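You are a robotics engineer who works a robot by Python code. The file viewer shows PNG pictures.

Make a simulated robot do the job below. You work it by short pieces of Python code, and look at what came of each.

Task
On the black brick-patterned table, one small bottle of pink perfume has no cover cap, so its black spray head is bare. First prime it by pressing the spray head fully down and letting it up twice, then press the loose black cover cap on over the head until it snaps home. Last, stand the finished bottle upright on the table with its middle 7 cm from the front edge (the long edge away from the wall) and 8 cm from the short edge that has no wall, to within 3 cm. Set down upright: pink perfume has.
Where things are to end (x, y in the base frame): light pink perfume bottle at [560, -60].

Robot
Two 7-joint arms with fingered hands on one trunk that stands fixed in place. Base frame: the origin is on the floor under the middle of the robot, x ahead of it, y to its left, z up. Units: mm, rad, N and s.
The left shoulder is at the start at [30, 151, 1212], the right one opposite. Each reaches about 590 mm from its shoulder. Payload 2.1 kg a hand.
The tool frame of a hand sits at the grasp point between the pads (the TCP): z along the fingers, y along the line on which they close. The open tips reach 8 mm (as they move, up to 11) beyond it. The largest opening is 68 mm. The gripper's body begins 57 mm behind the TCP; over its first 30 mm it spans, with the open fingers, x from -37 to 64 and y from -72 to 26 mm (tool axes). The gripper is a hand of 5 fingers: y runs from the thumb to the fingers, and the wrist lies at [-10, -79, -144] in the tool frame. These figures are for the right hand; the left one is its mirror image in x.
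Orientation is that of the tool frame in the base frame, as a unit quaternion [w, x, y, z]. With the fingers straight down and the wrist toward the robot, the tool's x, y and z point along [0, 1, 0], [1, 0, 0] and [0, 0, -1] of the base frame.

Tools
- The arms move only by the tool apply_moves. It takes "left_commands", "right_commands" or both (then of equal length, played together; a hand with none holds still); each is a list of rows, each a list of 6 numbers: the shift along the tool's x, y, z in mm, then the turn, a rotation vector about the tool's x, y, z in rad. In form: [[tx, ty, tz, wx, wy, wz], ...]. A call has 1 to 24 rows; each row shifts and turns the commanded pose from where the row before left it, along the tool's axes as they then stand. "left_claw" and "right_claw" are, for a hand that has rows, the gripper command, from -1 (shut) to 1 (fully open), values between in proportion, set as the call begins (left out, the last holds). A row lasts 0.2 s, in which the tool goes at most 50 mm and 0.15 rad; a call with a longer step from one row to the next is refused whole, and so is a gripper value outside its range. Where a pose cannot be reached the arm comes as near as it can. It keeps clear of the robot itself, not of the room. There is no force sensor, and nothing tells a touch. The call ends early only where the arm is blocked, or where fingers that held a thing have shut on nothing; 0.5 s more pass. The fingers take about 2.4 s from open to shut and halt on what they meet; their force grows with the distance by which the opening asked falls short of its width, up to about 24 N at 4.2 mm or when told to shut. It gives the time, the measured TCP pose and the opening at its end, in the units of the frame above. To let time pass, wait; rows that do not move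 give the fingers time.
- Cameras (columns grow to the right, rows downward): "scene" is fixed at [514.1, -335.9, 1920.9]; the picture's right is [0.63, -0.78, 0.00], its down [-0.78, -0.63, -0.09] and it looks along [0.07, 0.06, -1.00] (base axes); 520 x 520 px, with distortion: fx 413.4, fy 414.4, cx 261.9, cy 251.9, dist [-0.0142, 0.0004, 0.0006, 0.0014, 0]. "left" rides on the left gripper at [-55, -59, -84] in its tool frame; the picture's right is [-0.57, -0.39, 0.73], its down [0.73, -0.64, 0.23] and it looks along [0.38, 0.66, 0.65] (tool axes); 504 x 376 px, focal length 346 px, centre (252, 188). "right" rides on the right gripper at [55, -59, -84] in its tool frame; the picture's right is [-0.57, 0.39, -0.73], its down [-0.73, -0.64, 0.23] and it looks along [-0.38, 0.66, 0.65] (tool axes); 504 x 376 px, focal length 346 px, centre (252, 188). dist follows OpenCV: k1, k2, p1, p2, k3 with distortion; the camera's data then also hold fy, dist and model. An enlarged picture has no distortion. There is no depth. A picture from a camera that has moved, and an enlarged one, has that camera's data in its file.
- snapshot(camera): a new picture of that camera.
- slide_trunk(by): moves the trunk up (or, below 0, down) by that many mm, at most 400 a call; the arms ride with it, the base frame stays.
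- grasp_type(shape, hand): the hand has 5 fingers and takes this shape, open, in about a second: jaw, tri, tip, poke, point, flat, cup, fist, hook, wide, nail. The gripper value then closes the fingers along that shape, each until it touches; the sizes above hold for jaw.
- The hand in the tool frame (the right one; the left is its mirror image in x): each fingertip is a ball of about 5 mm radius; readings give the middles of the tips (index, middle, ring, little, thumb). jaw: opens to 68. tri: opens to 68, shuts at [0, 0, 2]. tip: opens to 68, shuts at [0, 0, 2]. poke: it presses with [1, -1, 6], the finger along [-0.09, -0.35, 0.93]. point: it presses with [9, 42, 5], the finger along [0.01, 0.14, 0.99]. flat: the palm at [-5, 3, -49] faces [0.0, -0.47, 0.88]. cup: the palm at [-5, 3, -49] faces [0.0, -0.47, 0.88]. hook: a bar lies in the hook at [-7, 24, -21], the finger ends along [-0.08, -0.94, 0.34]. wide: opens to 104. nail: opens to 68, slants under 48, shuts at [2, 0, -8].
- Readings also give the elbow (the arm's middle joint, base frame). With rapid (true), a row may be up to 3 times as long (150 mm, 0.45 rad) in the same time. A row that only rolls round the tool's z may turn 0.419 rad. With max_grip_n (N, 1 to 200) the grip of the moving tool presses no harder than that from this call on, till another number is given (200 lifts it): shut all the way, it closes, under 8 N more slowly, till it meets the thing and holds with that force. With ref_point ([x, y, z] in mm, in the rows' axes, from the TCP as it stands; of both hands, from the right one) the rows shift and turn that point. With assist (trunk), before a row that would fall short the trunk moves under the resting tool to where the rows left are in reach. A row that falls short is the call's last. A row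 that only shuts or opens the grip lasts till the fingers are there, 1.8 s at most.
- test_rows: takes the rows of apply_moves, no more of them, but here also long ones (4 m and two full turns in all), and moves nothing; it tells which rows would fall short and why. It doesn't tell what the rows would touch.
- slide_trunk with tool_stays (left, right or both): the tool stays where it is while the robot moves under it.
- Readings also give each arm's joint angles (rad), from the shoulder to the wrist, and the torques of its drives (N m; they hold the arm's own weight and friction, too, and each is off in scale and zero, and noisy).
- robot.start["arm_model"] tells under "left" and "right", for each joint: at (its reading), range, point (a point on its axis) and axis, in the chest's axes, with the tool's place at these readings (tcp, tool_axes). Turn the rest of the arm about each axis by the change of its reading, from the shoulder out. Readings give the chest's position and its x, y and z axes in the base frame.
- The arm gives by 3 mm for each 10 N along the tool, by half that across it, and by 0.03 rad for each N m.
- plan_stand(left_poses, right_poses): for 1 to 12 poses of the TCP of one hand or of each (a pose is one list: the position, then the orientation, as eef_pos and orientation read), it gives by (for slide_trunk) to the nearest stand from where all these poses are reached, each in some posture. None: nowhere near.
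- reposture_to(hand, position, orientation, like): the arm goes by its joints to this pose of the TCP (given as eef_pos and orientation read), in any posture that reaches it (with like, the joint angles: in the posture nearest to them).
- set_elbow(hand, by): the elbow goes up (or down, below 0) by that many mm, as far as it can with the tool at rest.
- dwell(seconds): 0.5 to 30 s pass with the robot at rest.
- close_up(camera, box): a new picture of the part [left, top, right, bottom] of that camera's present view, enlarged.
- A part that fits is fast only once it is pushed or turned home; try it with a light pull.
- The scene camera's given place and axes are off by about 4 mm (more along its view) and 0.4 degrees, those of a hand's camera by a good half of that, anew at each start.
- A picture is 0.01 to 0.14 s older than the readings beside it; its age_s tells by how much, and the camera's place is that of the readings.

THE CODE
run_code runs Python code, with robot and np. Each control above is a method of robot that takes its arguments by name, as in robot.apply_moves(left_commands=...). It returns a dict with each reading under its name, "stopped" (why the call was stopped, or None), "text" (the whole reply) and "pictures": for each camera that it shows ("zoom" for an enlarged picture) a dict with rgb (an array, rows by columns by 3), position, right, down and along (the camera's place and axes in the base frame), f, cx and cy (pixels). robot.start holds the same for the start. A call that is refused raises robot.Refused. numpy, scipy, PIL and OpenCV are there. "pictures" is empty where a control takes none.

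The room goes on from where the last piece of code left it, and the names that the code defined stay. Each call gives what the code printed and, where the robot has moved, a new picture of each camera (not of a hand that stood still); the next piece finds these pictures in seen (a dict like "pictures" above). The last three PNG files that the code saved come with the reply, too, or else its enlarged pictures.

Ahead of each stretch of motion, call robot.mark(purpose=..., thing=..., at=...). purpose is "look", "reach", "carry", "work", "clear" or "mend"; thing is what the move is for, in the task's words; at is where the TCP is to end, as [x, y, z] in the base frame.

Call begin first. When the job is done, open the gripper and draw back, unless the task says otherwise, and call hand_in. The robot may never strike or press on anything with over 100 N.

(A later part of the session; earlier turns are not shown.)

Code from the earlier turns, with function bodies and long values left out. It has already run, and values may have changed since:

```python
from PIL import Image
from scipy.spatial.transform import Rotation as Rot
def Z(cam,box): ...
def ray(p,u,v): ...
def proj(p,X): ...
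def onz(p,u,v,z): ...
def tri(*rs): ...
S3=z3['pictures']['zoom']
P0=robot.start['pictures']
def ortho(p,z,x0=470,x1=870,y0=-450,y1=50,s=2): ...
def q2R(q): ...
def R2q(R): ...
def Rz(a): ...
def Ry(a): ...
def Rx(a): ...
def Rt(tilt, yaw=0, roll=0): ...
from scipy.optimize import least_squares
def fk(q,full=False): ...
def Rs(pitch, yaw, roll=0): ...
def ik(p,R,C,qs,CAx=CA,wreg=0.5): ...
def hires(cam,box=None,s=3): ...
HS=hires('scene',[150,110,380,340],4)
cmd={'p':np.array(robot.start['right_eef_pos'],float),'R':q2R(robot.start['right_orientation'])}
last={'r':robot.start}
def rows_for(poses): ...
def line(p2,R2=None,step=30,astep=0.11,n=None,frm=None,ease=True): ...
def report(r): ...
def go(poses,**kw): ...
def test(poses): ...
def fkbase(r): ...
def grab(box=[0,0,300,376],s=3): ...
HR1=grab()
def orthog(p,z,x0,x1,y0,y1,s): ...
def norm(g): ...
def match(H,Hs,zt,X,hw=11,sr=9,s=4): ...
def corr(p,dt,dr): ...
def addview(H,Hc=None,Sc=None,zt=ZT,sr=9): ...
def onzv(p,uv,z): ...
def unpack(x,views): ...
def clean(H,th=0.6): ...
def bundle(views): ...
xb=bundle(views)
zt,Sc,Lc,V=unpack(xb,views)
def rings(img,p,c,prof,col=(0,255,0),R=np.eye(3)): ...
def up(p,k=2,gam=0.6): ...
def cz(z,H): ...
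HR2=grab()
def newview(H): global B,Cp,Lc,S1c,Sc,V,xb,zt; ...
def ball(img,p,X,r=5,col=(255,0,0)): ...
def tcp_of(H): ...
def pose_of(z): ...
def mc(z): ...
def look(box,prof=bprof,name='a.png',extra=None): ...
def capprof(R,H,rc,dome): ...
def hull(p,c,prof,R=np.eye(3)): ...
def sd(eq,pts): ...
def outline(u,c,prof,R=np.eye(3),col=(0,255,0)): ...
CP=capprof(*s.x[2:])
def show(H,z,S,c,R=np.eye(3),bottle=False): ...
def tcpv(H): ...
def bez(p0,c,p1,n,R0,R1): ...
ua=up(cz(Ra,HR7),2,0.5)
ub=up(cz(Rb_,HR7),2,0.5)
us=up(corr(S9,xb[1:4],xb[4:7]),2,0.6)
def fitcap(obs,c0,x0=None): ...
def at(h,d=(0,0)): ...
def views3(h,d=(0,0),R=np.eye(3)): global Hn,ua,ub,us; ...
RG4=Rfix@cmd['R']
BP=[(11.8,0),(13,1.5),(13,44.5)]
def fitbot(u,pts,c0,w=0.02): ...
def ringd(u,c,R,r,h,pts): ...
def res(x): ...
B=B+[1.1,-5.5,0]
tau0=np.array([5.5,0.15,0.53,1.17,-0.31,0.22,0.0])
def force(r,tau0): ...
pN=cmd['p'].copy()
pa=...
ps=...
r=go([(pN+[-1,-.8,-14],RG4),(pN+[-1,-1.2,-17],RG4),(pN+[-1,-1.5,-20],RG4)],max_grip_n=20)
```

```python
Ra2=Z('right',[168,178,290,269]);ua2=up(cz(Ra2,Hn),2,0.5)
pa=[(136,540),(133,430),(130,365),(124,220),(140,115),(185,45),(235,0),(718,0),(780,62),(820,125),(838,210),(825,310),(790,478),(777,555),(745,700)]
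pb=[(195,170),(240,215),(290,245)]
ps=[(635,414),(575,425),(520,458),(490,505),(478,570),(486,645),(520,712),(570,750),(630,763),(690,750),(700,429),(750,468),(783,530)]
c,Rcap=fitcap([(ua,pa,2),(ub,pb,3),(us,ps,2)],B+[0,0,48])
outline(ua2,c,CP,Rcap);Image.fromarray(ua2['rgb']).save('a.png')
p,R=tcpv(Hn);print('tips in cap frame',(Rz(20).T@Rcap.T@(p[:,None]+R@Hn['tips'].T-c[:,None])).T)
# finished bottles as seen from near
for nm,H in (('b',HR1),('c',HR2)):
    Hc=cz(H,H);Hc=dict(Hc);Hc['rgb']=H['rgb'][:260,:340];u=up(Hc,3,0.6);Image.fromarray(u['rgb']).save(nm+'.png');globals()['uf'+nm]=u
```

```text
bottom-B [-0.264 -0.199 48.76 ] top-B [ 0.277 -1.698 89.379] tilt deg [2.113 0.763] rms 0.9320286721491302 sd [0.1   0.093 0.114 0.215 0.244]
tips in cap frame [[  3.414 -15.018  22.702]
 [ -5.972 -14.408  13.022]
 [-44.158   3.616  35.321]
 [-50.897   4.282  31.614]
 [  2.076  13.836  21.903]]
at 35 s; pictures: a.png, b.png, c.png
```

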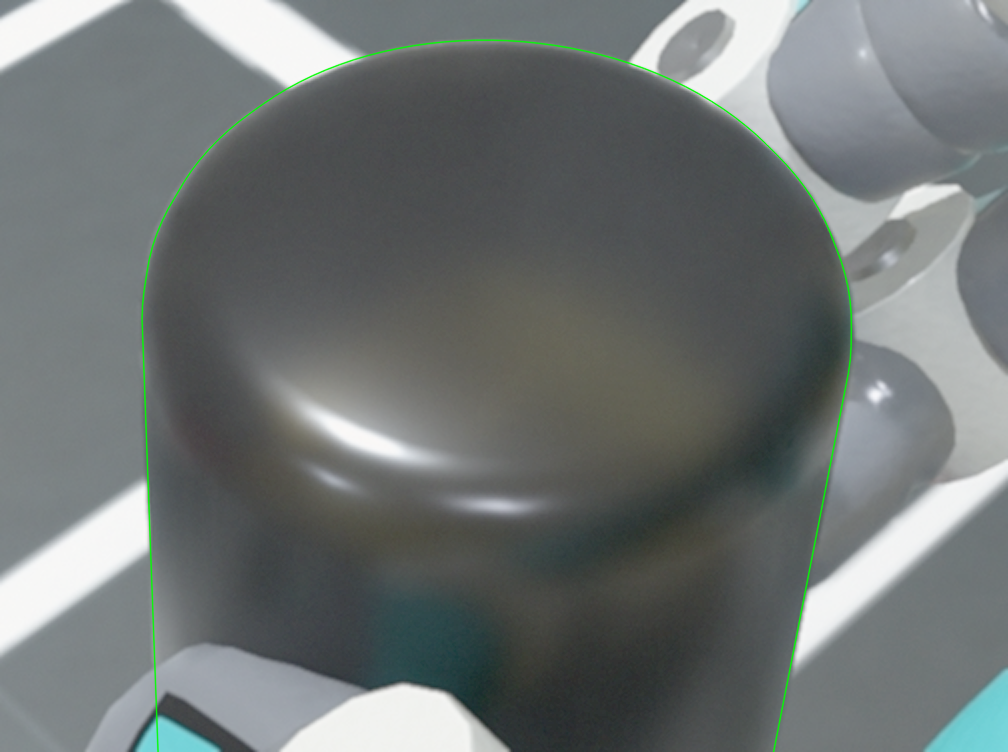

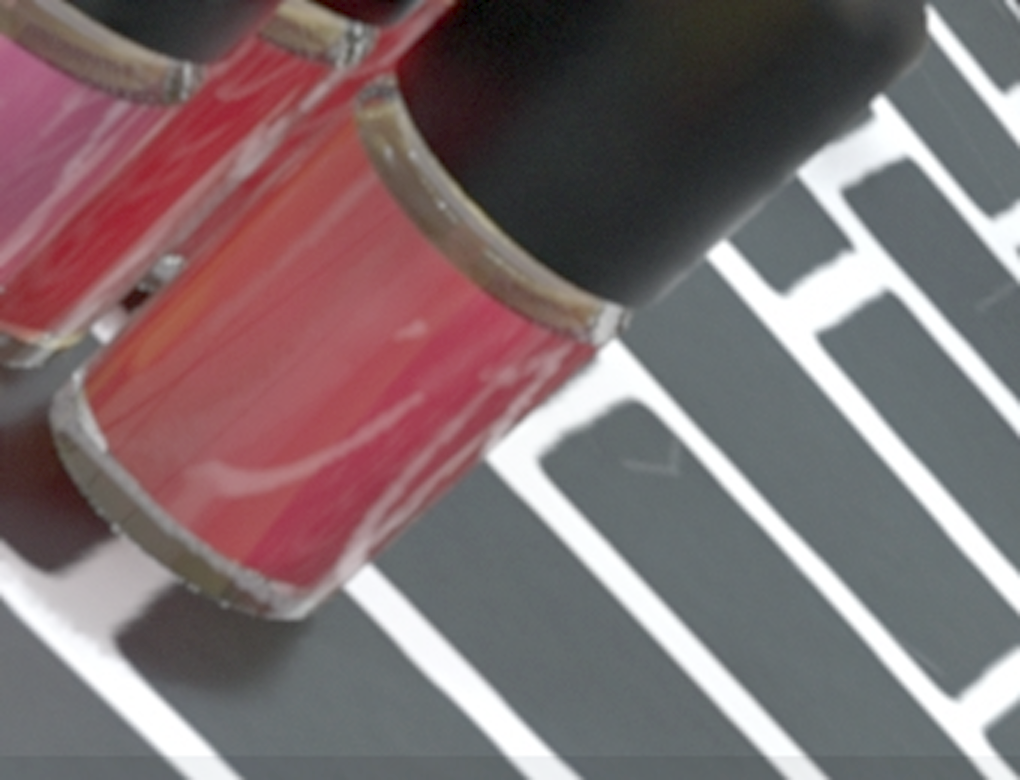

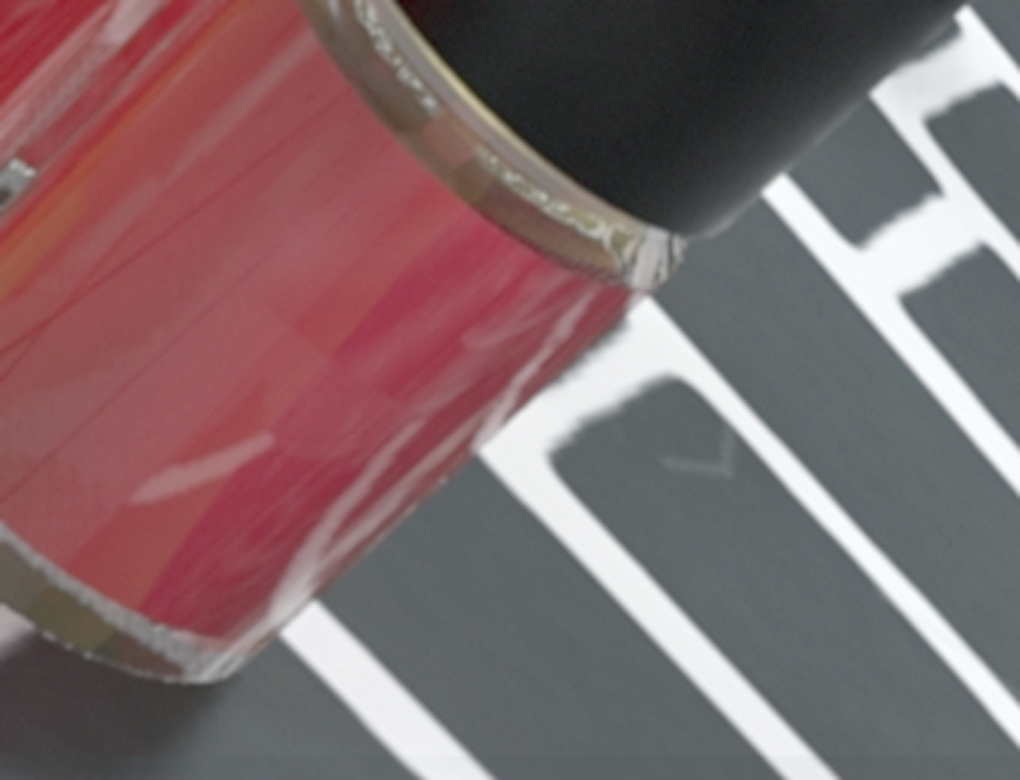

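```python
pL=pN+[-2,-0.8,-1.5]
robot.mark(purpose='work',thing='black cover cap: light pull to check the fit',at=[float(v) for v in pL])
r=go([(pN+[-1.3,-1.2,-15],RG4),(pN+[-2,-.8,-10],RG4),(pN+[-2,-.8,-6],RG4),(pL,RG4)],max_grip_n=10)
print('F',1000*force(r,tau0))
views3(57)
```

```text
t 36.4 stopped None pos [ 590.9 -227.3  878.2] err [ 0.619  0.123 -1.046] roterr [-0.001 -0.    -0.001] w 17.7
  tips [[6.5, 15.9, 2.9], [-5.7, 13.9, 1.0], [-16.2, -3.1, -42.7], [-23.4, -4.1, -45.3], [6.4, -15.1, 2.2]]
  q [1.484, 0.225, -0.229, 1.026, -0.122, -1.326, 1.475] tau [5.62, -0.02, 0.61, 1.52, -0.27, 0.35, 0.04] elbow [277.8, -197.3, 859.1] chest [52.9, 0.3, 900.3]
F [-0.012 -0.444 -0.916]
cam in tool [ 55.963 -58.042 -82.959] [-0.379  0.663  0.646] [-0.567  0.386 -0.728]
matches 17 B [ 591.157 -225.493  800.772] tcp [ 591.874 -227.314  878.997] [ 1.594  0.109 -0.25 ]
at 37 s; pictures: scene, right, a.png, b.png, c.png
```

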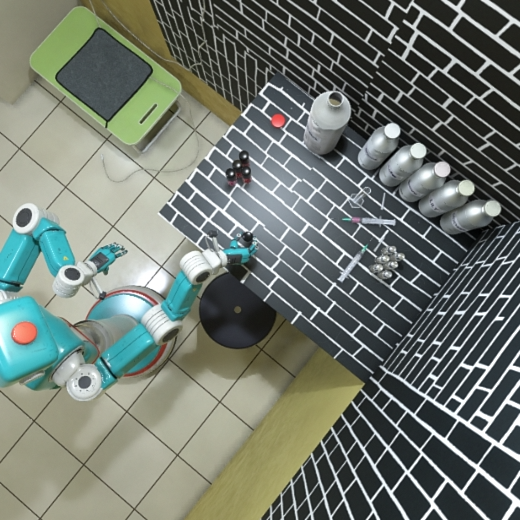

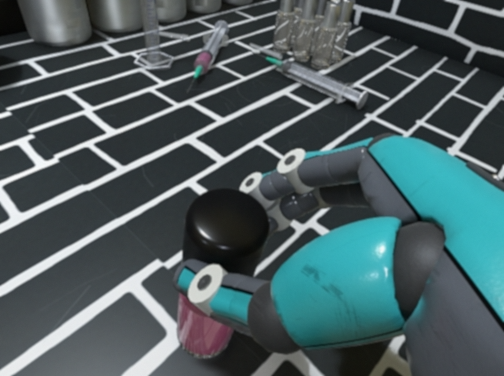

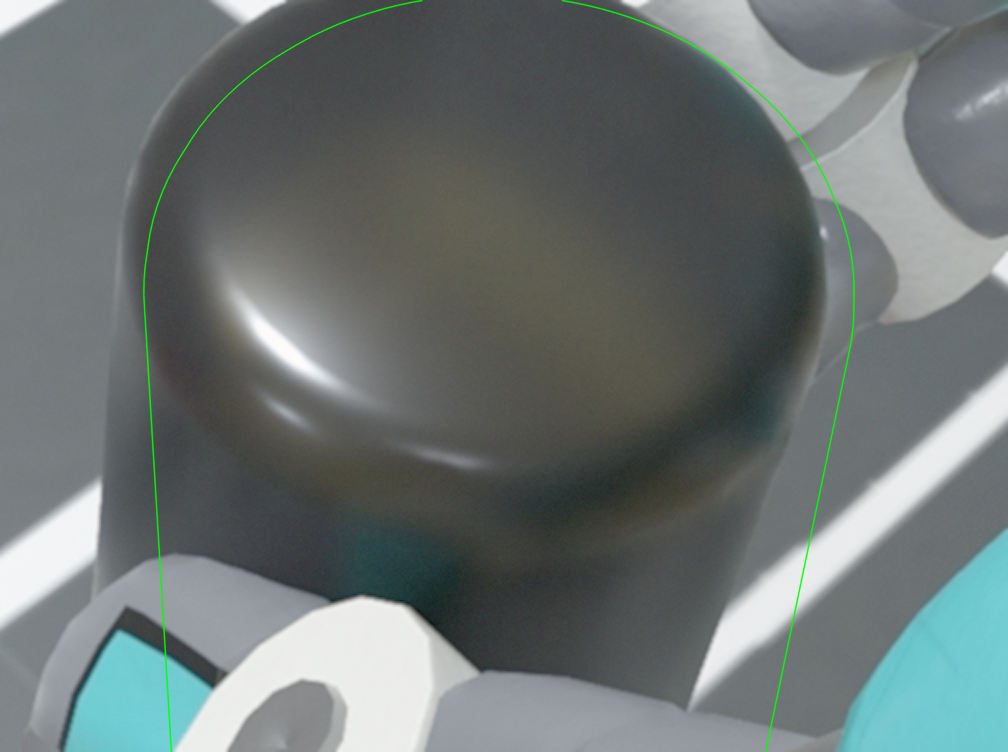

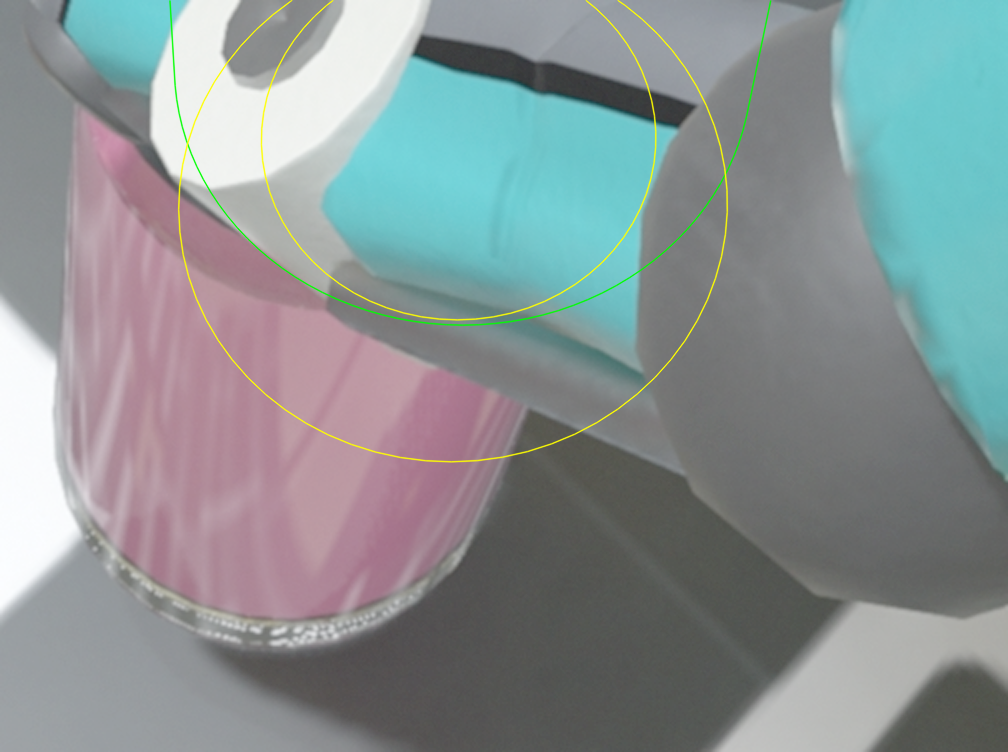

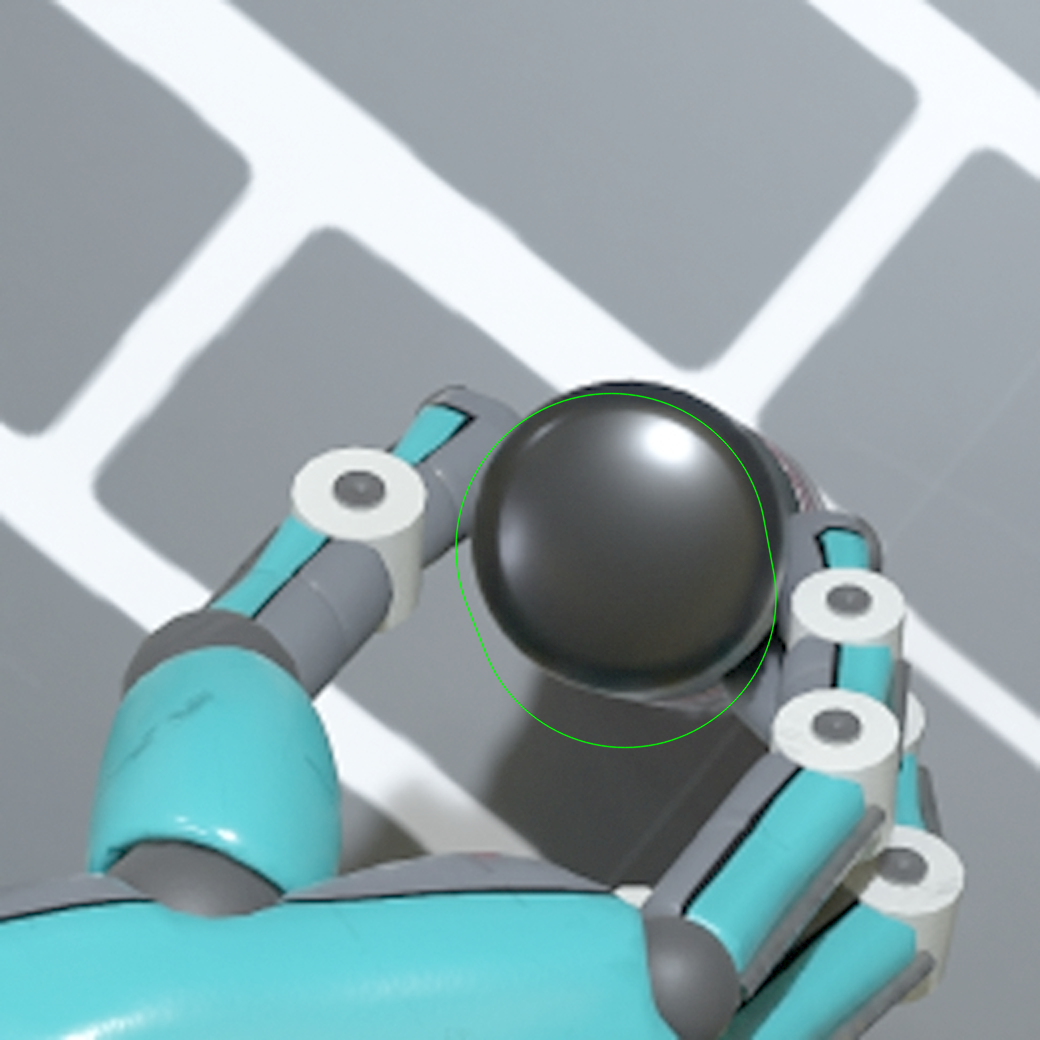

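```python
pa=[(95,590),(98,535),(101,480),(108,360),(118,240),(135,160),(180,82),(245,20),(285,0),(622,2),(700,48),(770,112),(812,195),(827,290),(812,375),(770,490),(725,610),(690,705)]
pbot=[(75,110),(66,250),(57,365),(55,455),(80,535),(140,605),(210,640),(280,651),(350,642),(420,608),(470,550),(500,485),(528,410)]
ps=[(628,380),(570,390),(520,420),(485,470),(471,540),(485,605),(530,660),(590,690),(640,700),(690,692),(690,393),(745,425),(785,475)]
def fitall(ocap,obot,c0,free=True):
    def un(x):
        R=Rot.from_rotvec([x[3],x[4],0]).as_matrix();b=c0+x[:3];return b,R,b+R[:,2]*(48.8+x[5])
    def res(x):
        b,R,c=un(x)
        return np.concatenate([sd(hull(u,c,CP,R)[1],pts)/w for u,pts,w in ocap]+[sd(hull(u,b,BP,R)[1],pts)/w for u,pts,w in obot]+[[x[5]*(0.01 if free else 50)]])
    def jac(x):
        h=[.02,.02,.02,5e-4,5e-4,.02];return np.stack([(res(x+np.eye(6)[i]*h[i])-res(x-np.eye(6)[i]*h[i]))/2/h[i] for i in range(6)],1)
    s=least_squares(res,np.zeros(6),jac=jac,loss='soft_l1');b,R,c=un(s.x)
    print('base',b,'height',b[2]-zt,'tilt',np.degrees(s.x[3:5]),'cap at',48.8+s.x[5],'rms',s.fun.std());return b,R,c
fitall([(ua,pa,2),(us,ps,2)],[(ub,pbot,2)],B+[8,3,8])
b,Rb_,c=fitall([(ua,pa,2),(us,ps,2)],[(ub,pbot,2)],B+[8,3,8],free=False)
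for n,u in zip('abc',(ua,ub,us)):
    u['rgb']=u['raw'].copy();outline(u,c,CP,Rb_);outline(u,b,BP,Rb_,(255,255,0));rings(u['rgb'],u,b,[(13,44.7)],(255,0,0),Rb_);Image.fromarray(u['rgb']).save(n+'.png')
p,R=tcpv(Hn);print('tips in cap frame',(Rz(20).T@Rb_.T@(p[:,None]+R@Hn['tips'].T-c[:,None])).T)
print('corner',onz(corr(S3,xb[1:4],xb[4:7]),25,347,zt))
```

```text
base [ 600.914 -223.08   808.738] height 7.966484954351813 tilt [ 1.691 -5.685] cap at 49.74075437738832 rms 1.0229184470144532
base [ 600.643 -222.886  809.651] height 8.878704205727104 tilt [ 1.86 -5.55] cap at 48.800432721645656 rms 1.0424466853739687
tips in cap frame [[  4.208 -17.112  24.009]
 [ -6.166 -15.437  17.224]
 [-43.168   2.483  42.096]
 [-50.275   3.334  39.202]
 [  3.546  13.877  23.157]]
corner [493.684  16.095 800.772]
at 37 s; pictures: a.png, b.png, c.png
```

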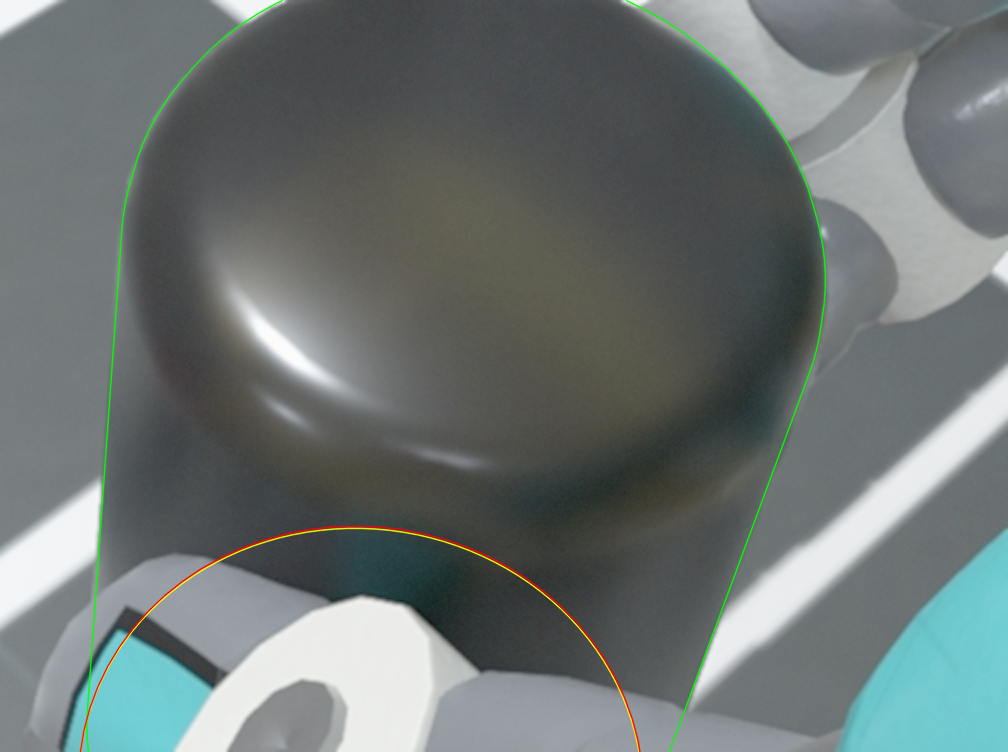

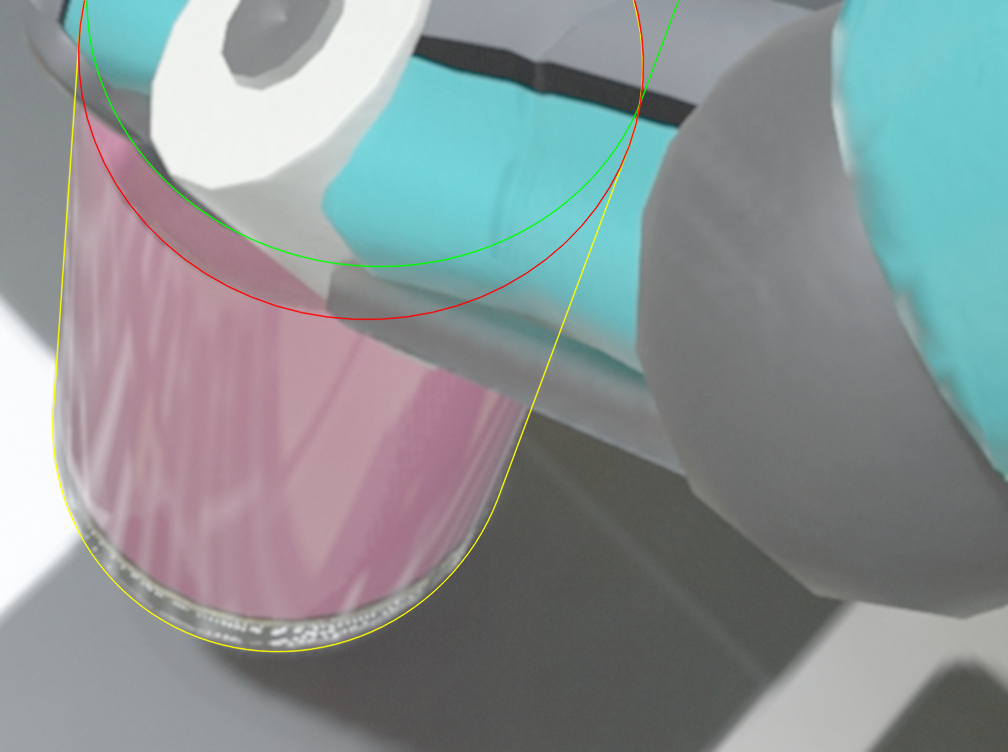

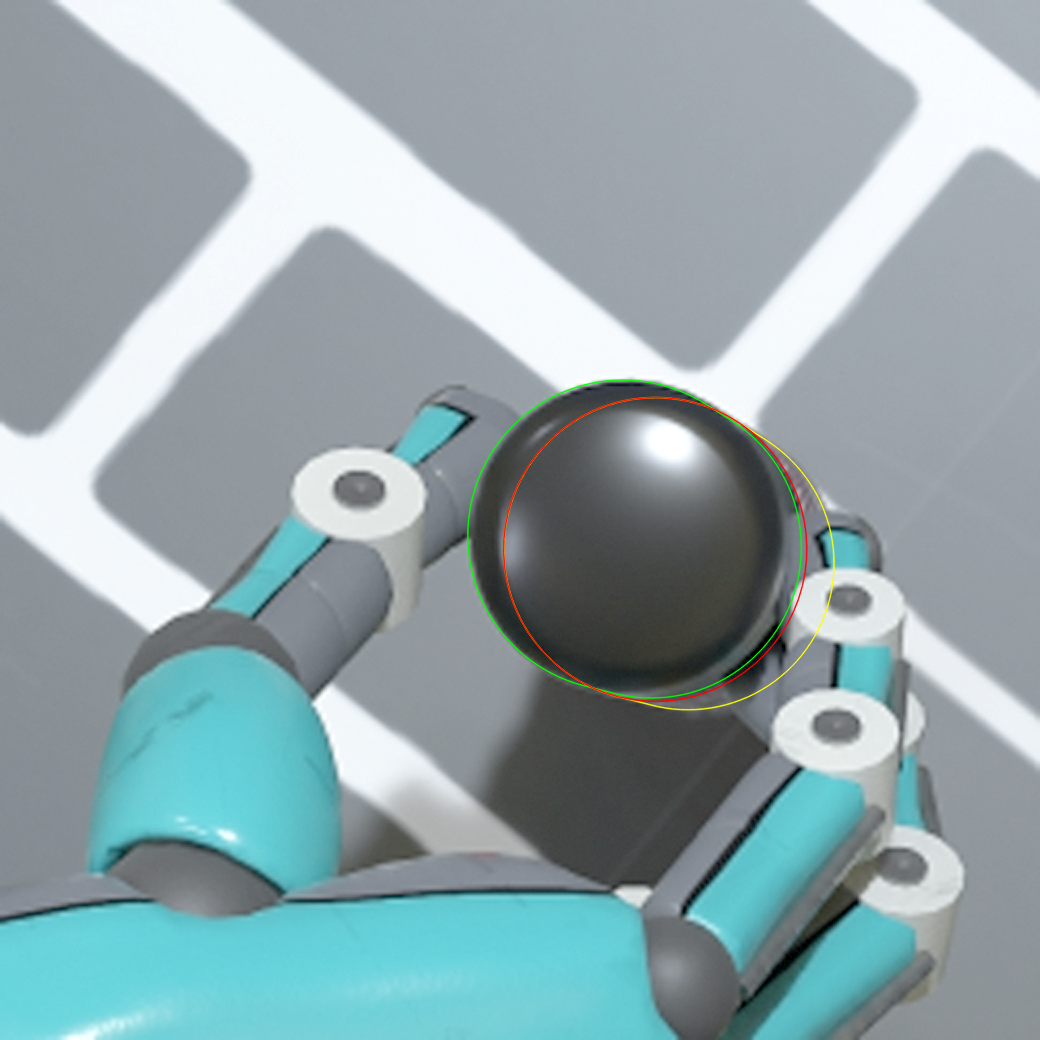

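```python
Rfix=Rz(13)@Rb_.T
RE=Rfix@cmd['R'];offb=Rfix@(cmd['p']-b)
G_=np.array([561,-61,zt])
pE=G_+[0,0,5]+offb
path=bez(cmd['p'],(cmd['p']+pE)/2+[0,0,22],pE,13,cmd['R'],RE)
t=robot.test_rows(right_commands=rows_for(path))['text'];print(t)
if t.startswith('every row'):
    robot.mark(purpose='carry',thing='light pink perfume bottle',at=[float(v) for v in pE])
    r=go(path)
    import io,contextlib
    def views4(b,R=np.eye(3)):
        global ua,ub,us,Hn
        m=proj(P0['scene'],b+[0,0,60]).astype(int)
        Hn=grab();Ra=Z('right',[165,178,287,269]);Rb2_=Z('right',[160,280,282,371]);S9=Z('scene',[int(m[0]-16),int(m[1]-16),int(m[0]+16),int(m[1]+16)])
        with contextlib.redirect_stdout(io.StringIO()): newview(Hn)
        print('matches',len(Hn['m']),'zt',zt,'tcp',tcpv(Hn)[0],tcpv(Hn)[0]-cmd['p'])
        ua=up(cz(Ra,Hn),2,0.5);ub=up(cz(Rb2_,Hn),2,0.5);us=up(corr(S9,xb[1:4],xb[4:7]),2,0.6)
        for n,u in zip('abc',(ua,ub,us)):
            u['raw']=u['rgb'].copy();outline(u,b+R[:,2]*48.8,CP,R);outline(u,b,BP,R,(255,255,0));Image.fromarray(u['rgb']).save(n+'.png')
    views4(G_+[0,0,5])
```

```text
every row is in reach
right fingertips at the last pose, as now bent (base frame): [[571.0, -72.0, 878.0], [563.0, -77.0, 870.0], [522.0, -82.0, 897.0], [514.0, -86.0, 894.0], [554.0, -47.0, 877.0]]
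t 39.7 stopped None pos [558.2 -60.3 875.1] err [ 0.176  3.71  -1.054] roterr [-0.001 -0.005  0.001] w 16.8
  tips [[6.5, 15.9, 2.9], [-6.5, 13.1, 1.9], [-16.2, -3.1, -42.7], [-23.4, -4.1, -45.3], [7.3, -14.6, 1.9]]
  q [1.47, -0.016, -0.492, 1.208, -0.077, -1.592, 1.583] tau [5.62, -0.12, 1.35, 1.13, -0.3, 0.28, -0.01] elbow [281.4, -135.9, 851.6] chest [52.2, 0.4, 903.0]
cam in tool [ 54.809 -56.476 -84.903] [-0.379  0.663  0.645] [-0.565  0.386 -0.729]
matches 15 zt 800.8548523792264 tcp [558.908 -61.811 875.464] [ 0.884  2.199 -0.69 ]
at 40 s; pictures: scene, right, a.png, b.png, c.png
```

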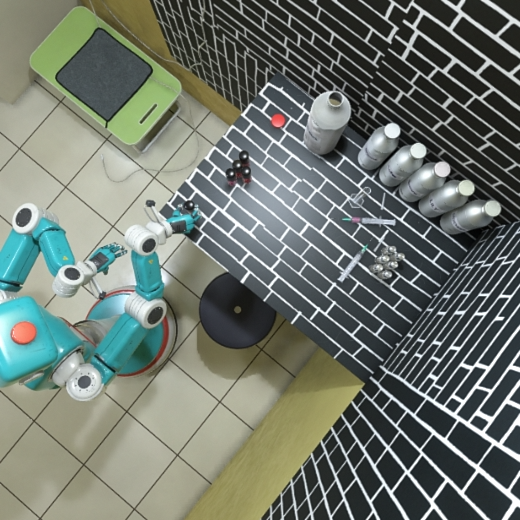

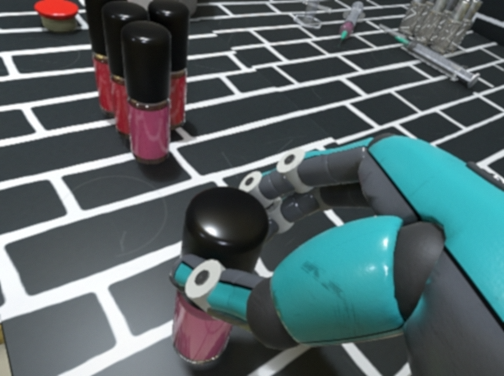

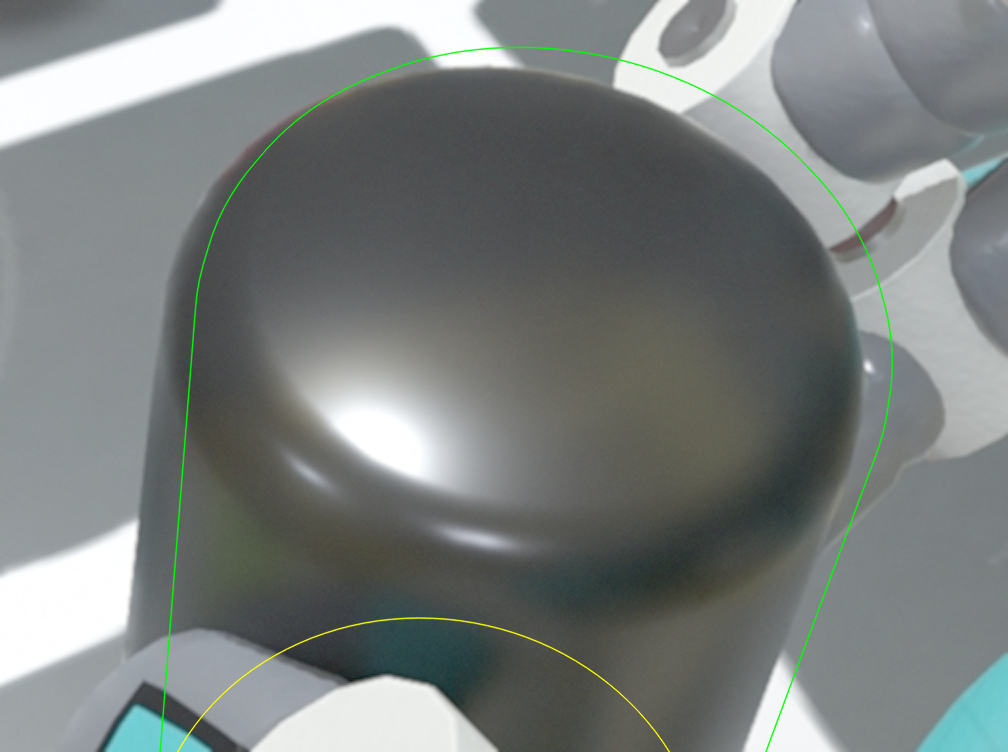

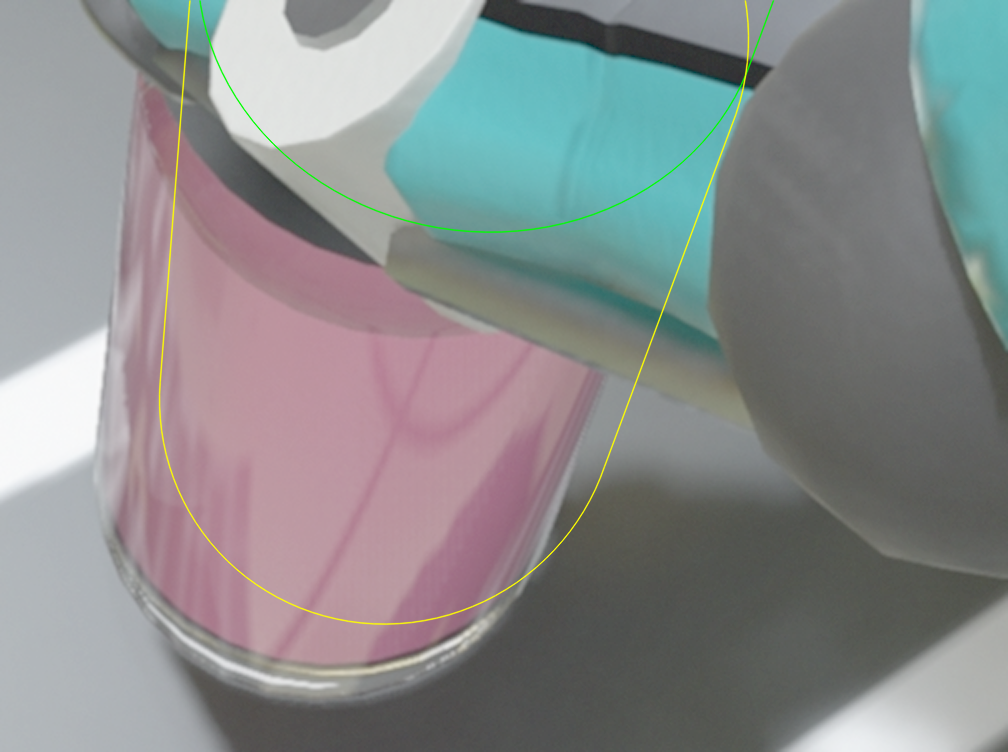

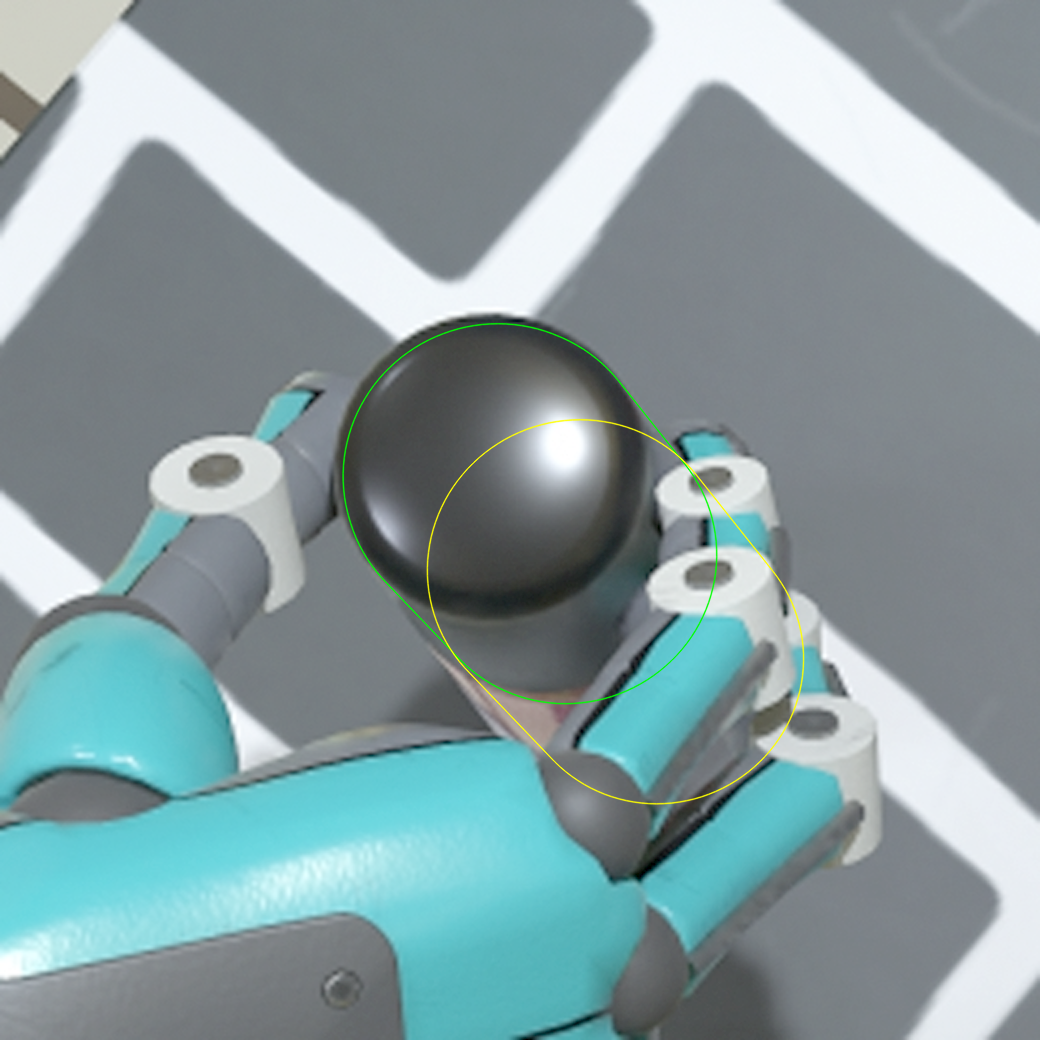

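```python
pa=[(125,650),(130,600),(138,520),(150,400),(168,275),(210,190),(270,130),(320,98),(400,73),(480,66),(560,73),(620,87),(690,118),(770,180),(828,252),(856,315),(864,400),(848,480),(820,560),(780,655),(743,745)]
pb=[(185,140),(225,188),(280,230),(340,256)]
pbot=[(138,80),(122,210),(107,328),(95,450),(103,535),(150,625),(220,680),(310,703),(400,692),(470,650),(530,575),(565,490),(608,378)]
ps=[(490,314),(430,327),(380,360),(345,412),(333,470),(345,530),(380,590),(430,640),(490,682),(550,692),(550,324),(605,362),(650,415)]
b,Rb_,c=fitall([(ua,pa,2),(ub,pb,3),(us,ps,2)],[(ub,pbot,2)],G_+[0,3,5],free=False)
assert 2<b[2]-zt<9 and np.degrees(np.arccos(Rb_[2,2]))<5
Rfix=Rb_.T;RE2=Rfix@cmd['R'];offb=Rfix@(cmd['p']-b)
Gd=np.r_[(c+Rb_[:,2]*22)[:2],zt];print(Gd)
pD=Gd+offb+[0,0,-1.3]
robot.mark(purpose='carry',thing='light pink perfume bottle',at=[float(v) for v in pD])
tau1=np.array(last['r']['right_joint torques'])
r=go([(Gd+offb+[0,0,2.5],RE2),(Gd+offb+[0,0,0.3],RE2),(pD,RE2)])
print('F',1000*force(r,tau1));views4(Gd)
```

```text
base [559.104 -56.037 805.677] height 4.822470059808666 tilt [2.555 1.358] cap at 48.800358309288896 rms 1.4288602377514166
[560.782 -59.193 800.855]
t 40.9 stopped None pos [557.4 -61.8 870. ] err [-0.627  2.217 -0.271] roterr [-0.003  0.002  0.001] w 16.9
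  tips [[6.7, 14.8, 3.4], [-6.5, 13.1, 1.9], [-16.2, -3.1, -42.7], [-23.4, -4.1, -45.3], [7.3, -14.6, 1.9]]
  q [1.445, -0.01, -0.522, 1.232, -0.11, -1.585, 1.581] tau [5.25, -1.04, 1.01, 0.51, -0.14, 0.09, -0.02] elbow [281.1, -136.3, 847.1] chest [51.8, 0.4, 903.0]
F [-0.366 -0.517  2.034]
cam in tool [ 55.282 -58.294 -83.844] [-0.379  0.662  0.647] [-0.567  0.387 -0.728]
matches 14 zt 800.8180769215361 tcp [557.905 -62.095 870.573] [-0.122  1.922  0.302]
at 41 s; pictures: scene, right, a.png, b.png, c.png
```

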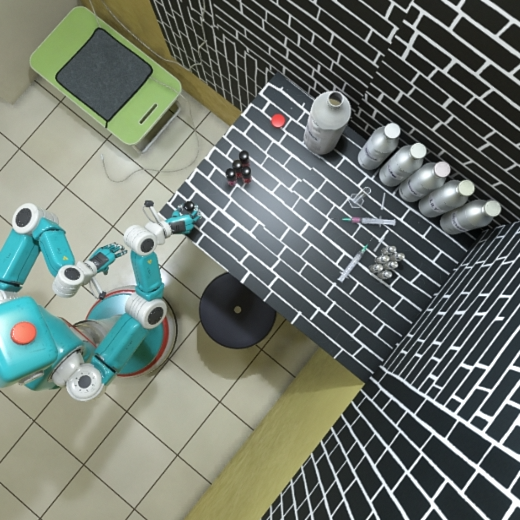

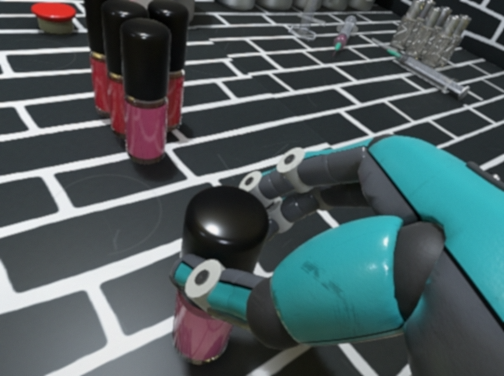

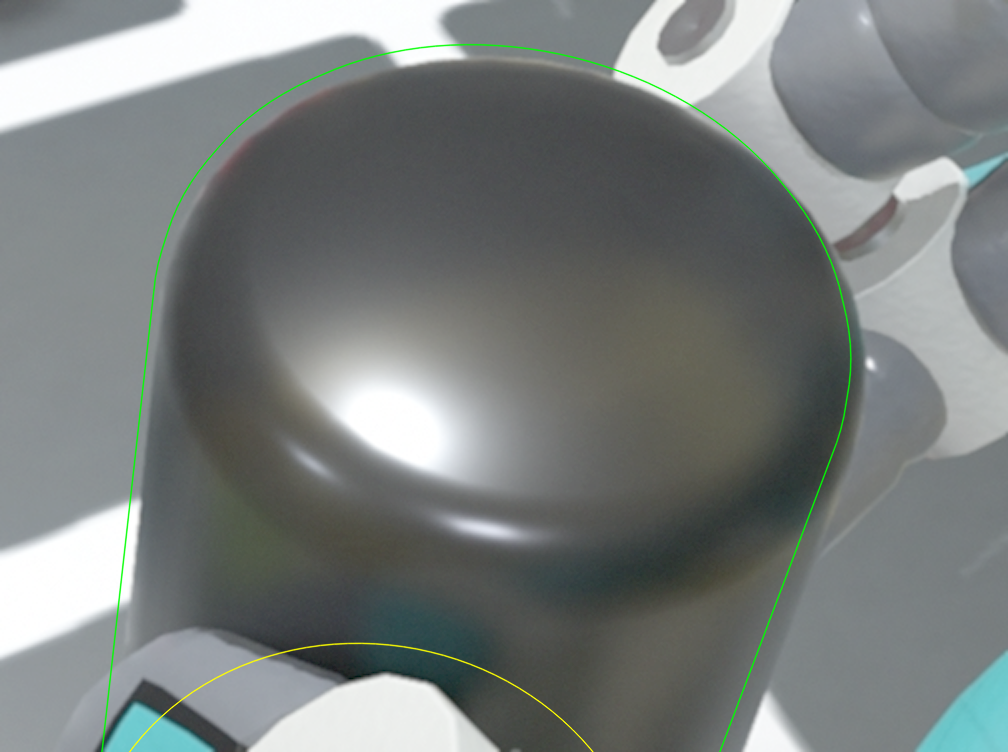

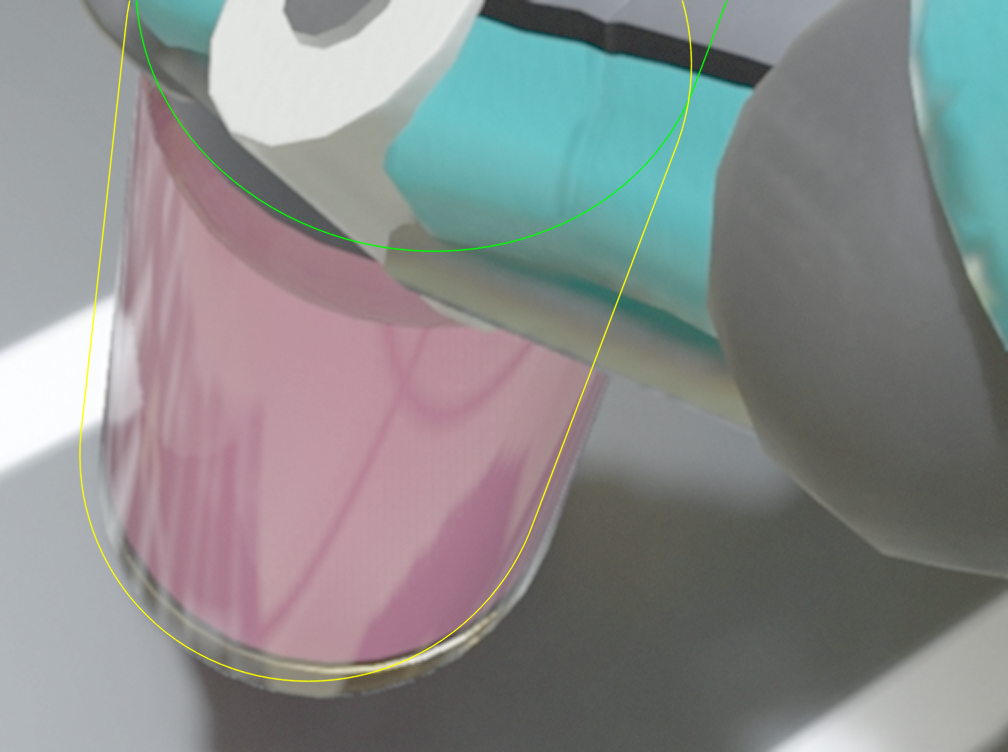

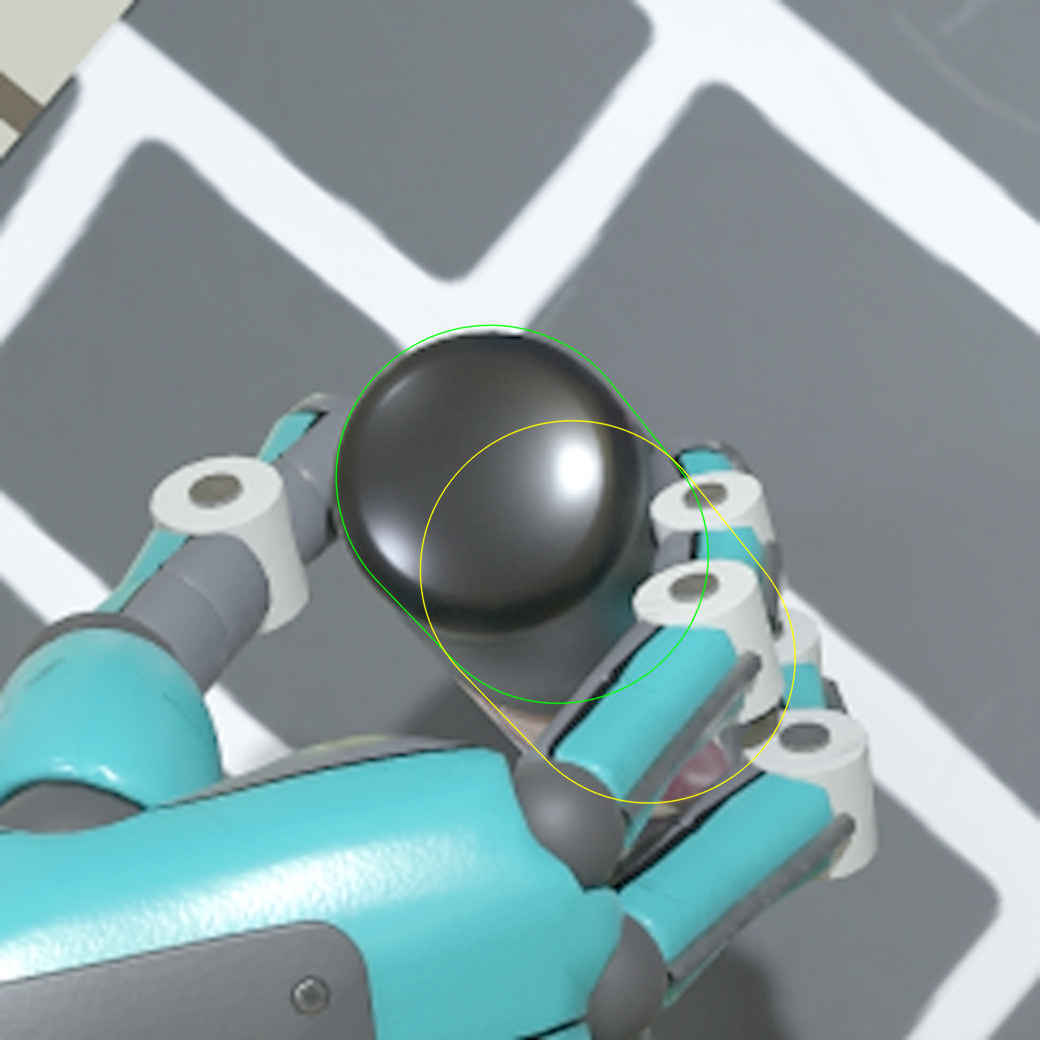

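```python
p0=cmd['p'].copy();pc=p0-RE2[:,2]*55;pR=p0-RE2[:,2]*90+[10,-15,5]
path=bez(p0,pc,pR,8,RE2,RE2)
t=robot.test_rows(right_commands=rows_for(path))['text'];print(t,pR)
robot.mark(purpose='clear',thing='light pink perfume bottle',at=[float(v) for v in pR])
r=go([(p0,RE2)],right_claw=1)
if r['right_width']>45 and t.startswith('every row'):
    go(path)
    Hn=grab()
    with contextlib.redirect_stdout(io.StringIO()): newview(Hn)
    Image.fromarray(Hn['rgb']).save('a.png')
    HS2=hires('scene',[150,110,380,340],4);Image.fromarray(HS2['rgb']).save('b.png')
    Image.fromarray(np.clip(np.abs(HS2['rgb'].astype(int)-HS['rgb'])*3,0,255).astype(np.uint8)).save('c.png')
```

```text
every row is in reach
right fingertips at the last pose, as now bent (base frame): [[529.0, -114.0, 945.0], [519.0, -119.0, 937.0], [478.0, -124.0, 963.0], [471.0, -128.0, 960.0], [512.0, -89.0, 944.0]] [ 514.818 -106.657  942.389]
t 43.0 stopped None pos [558.2 -62.6 868.8] err [ 0.173  1.417 -1.471] roterr [-0.001  0.003  0.   ] w 67.3
  tips [[5.6, 39.1, 2.5], [-5.8, 39.6, 2.1], [-16.2, -5.0, -36.7], [-24.6, -5.2, -40.8], [-0.1, -39.5, 0.3]]
  q [1.443, -0.005, -0.52, 1.23, -0.108, -1.58, 1.578] tau [5.83, -0.26, 1.16, 0.97, -0.29, 0.23, 0.0] elbow [278.6, -133.6, 848.8] chest [52.2, 0.4, 902.9]
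t 45.0 stopped None pos [ 514.6 -106.2  941.9] err [-0.218  0.457 -0.489] roterr [-0.002  0.    -0.001] w 67.3
  tips [[5.6, 39.1, 2.5], [-5.8, 39.6, 2.1], [-16.2, -5.0, -36.7], [-24.6, -5.2, -40.8], [-0.1, -39.5, 0.3]]
  q [1.607, 0.202, -0.552, 1.491, 0.15, -1.869, 1.545] tau [4.72, 0.22, 1.28, 0.52, -0.27, 0.27, 0.05] elbow [284.6, -182.4, 883.0] chest [52.1, 0.1, 902.5]
cam in tool [ 56.024 -58.541 -83.915] [-0.377  0.663  0.647] [-0.566  0.387 -0.728]
at 45 s; pictures: scene, right, a.png, b.png, c.png
```

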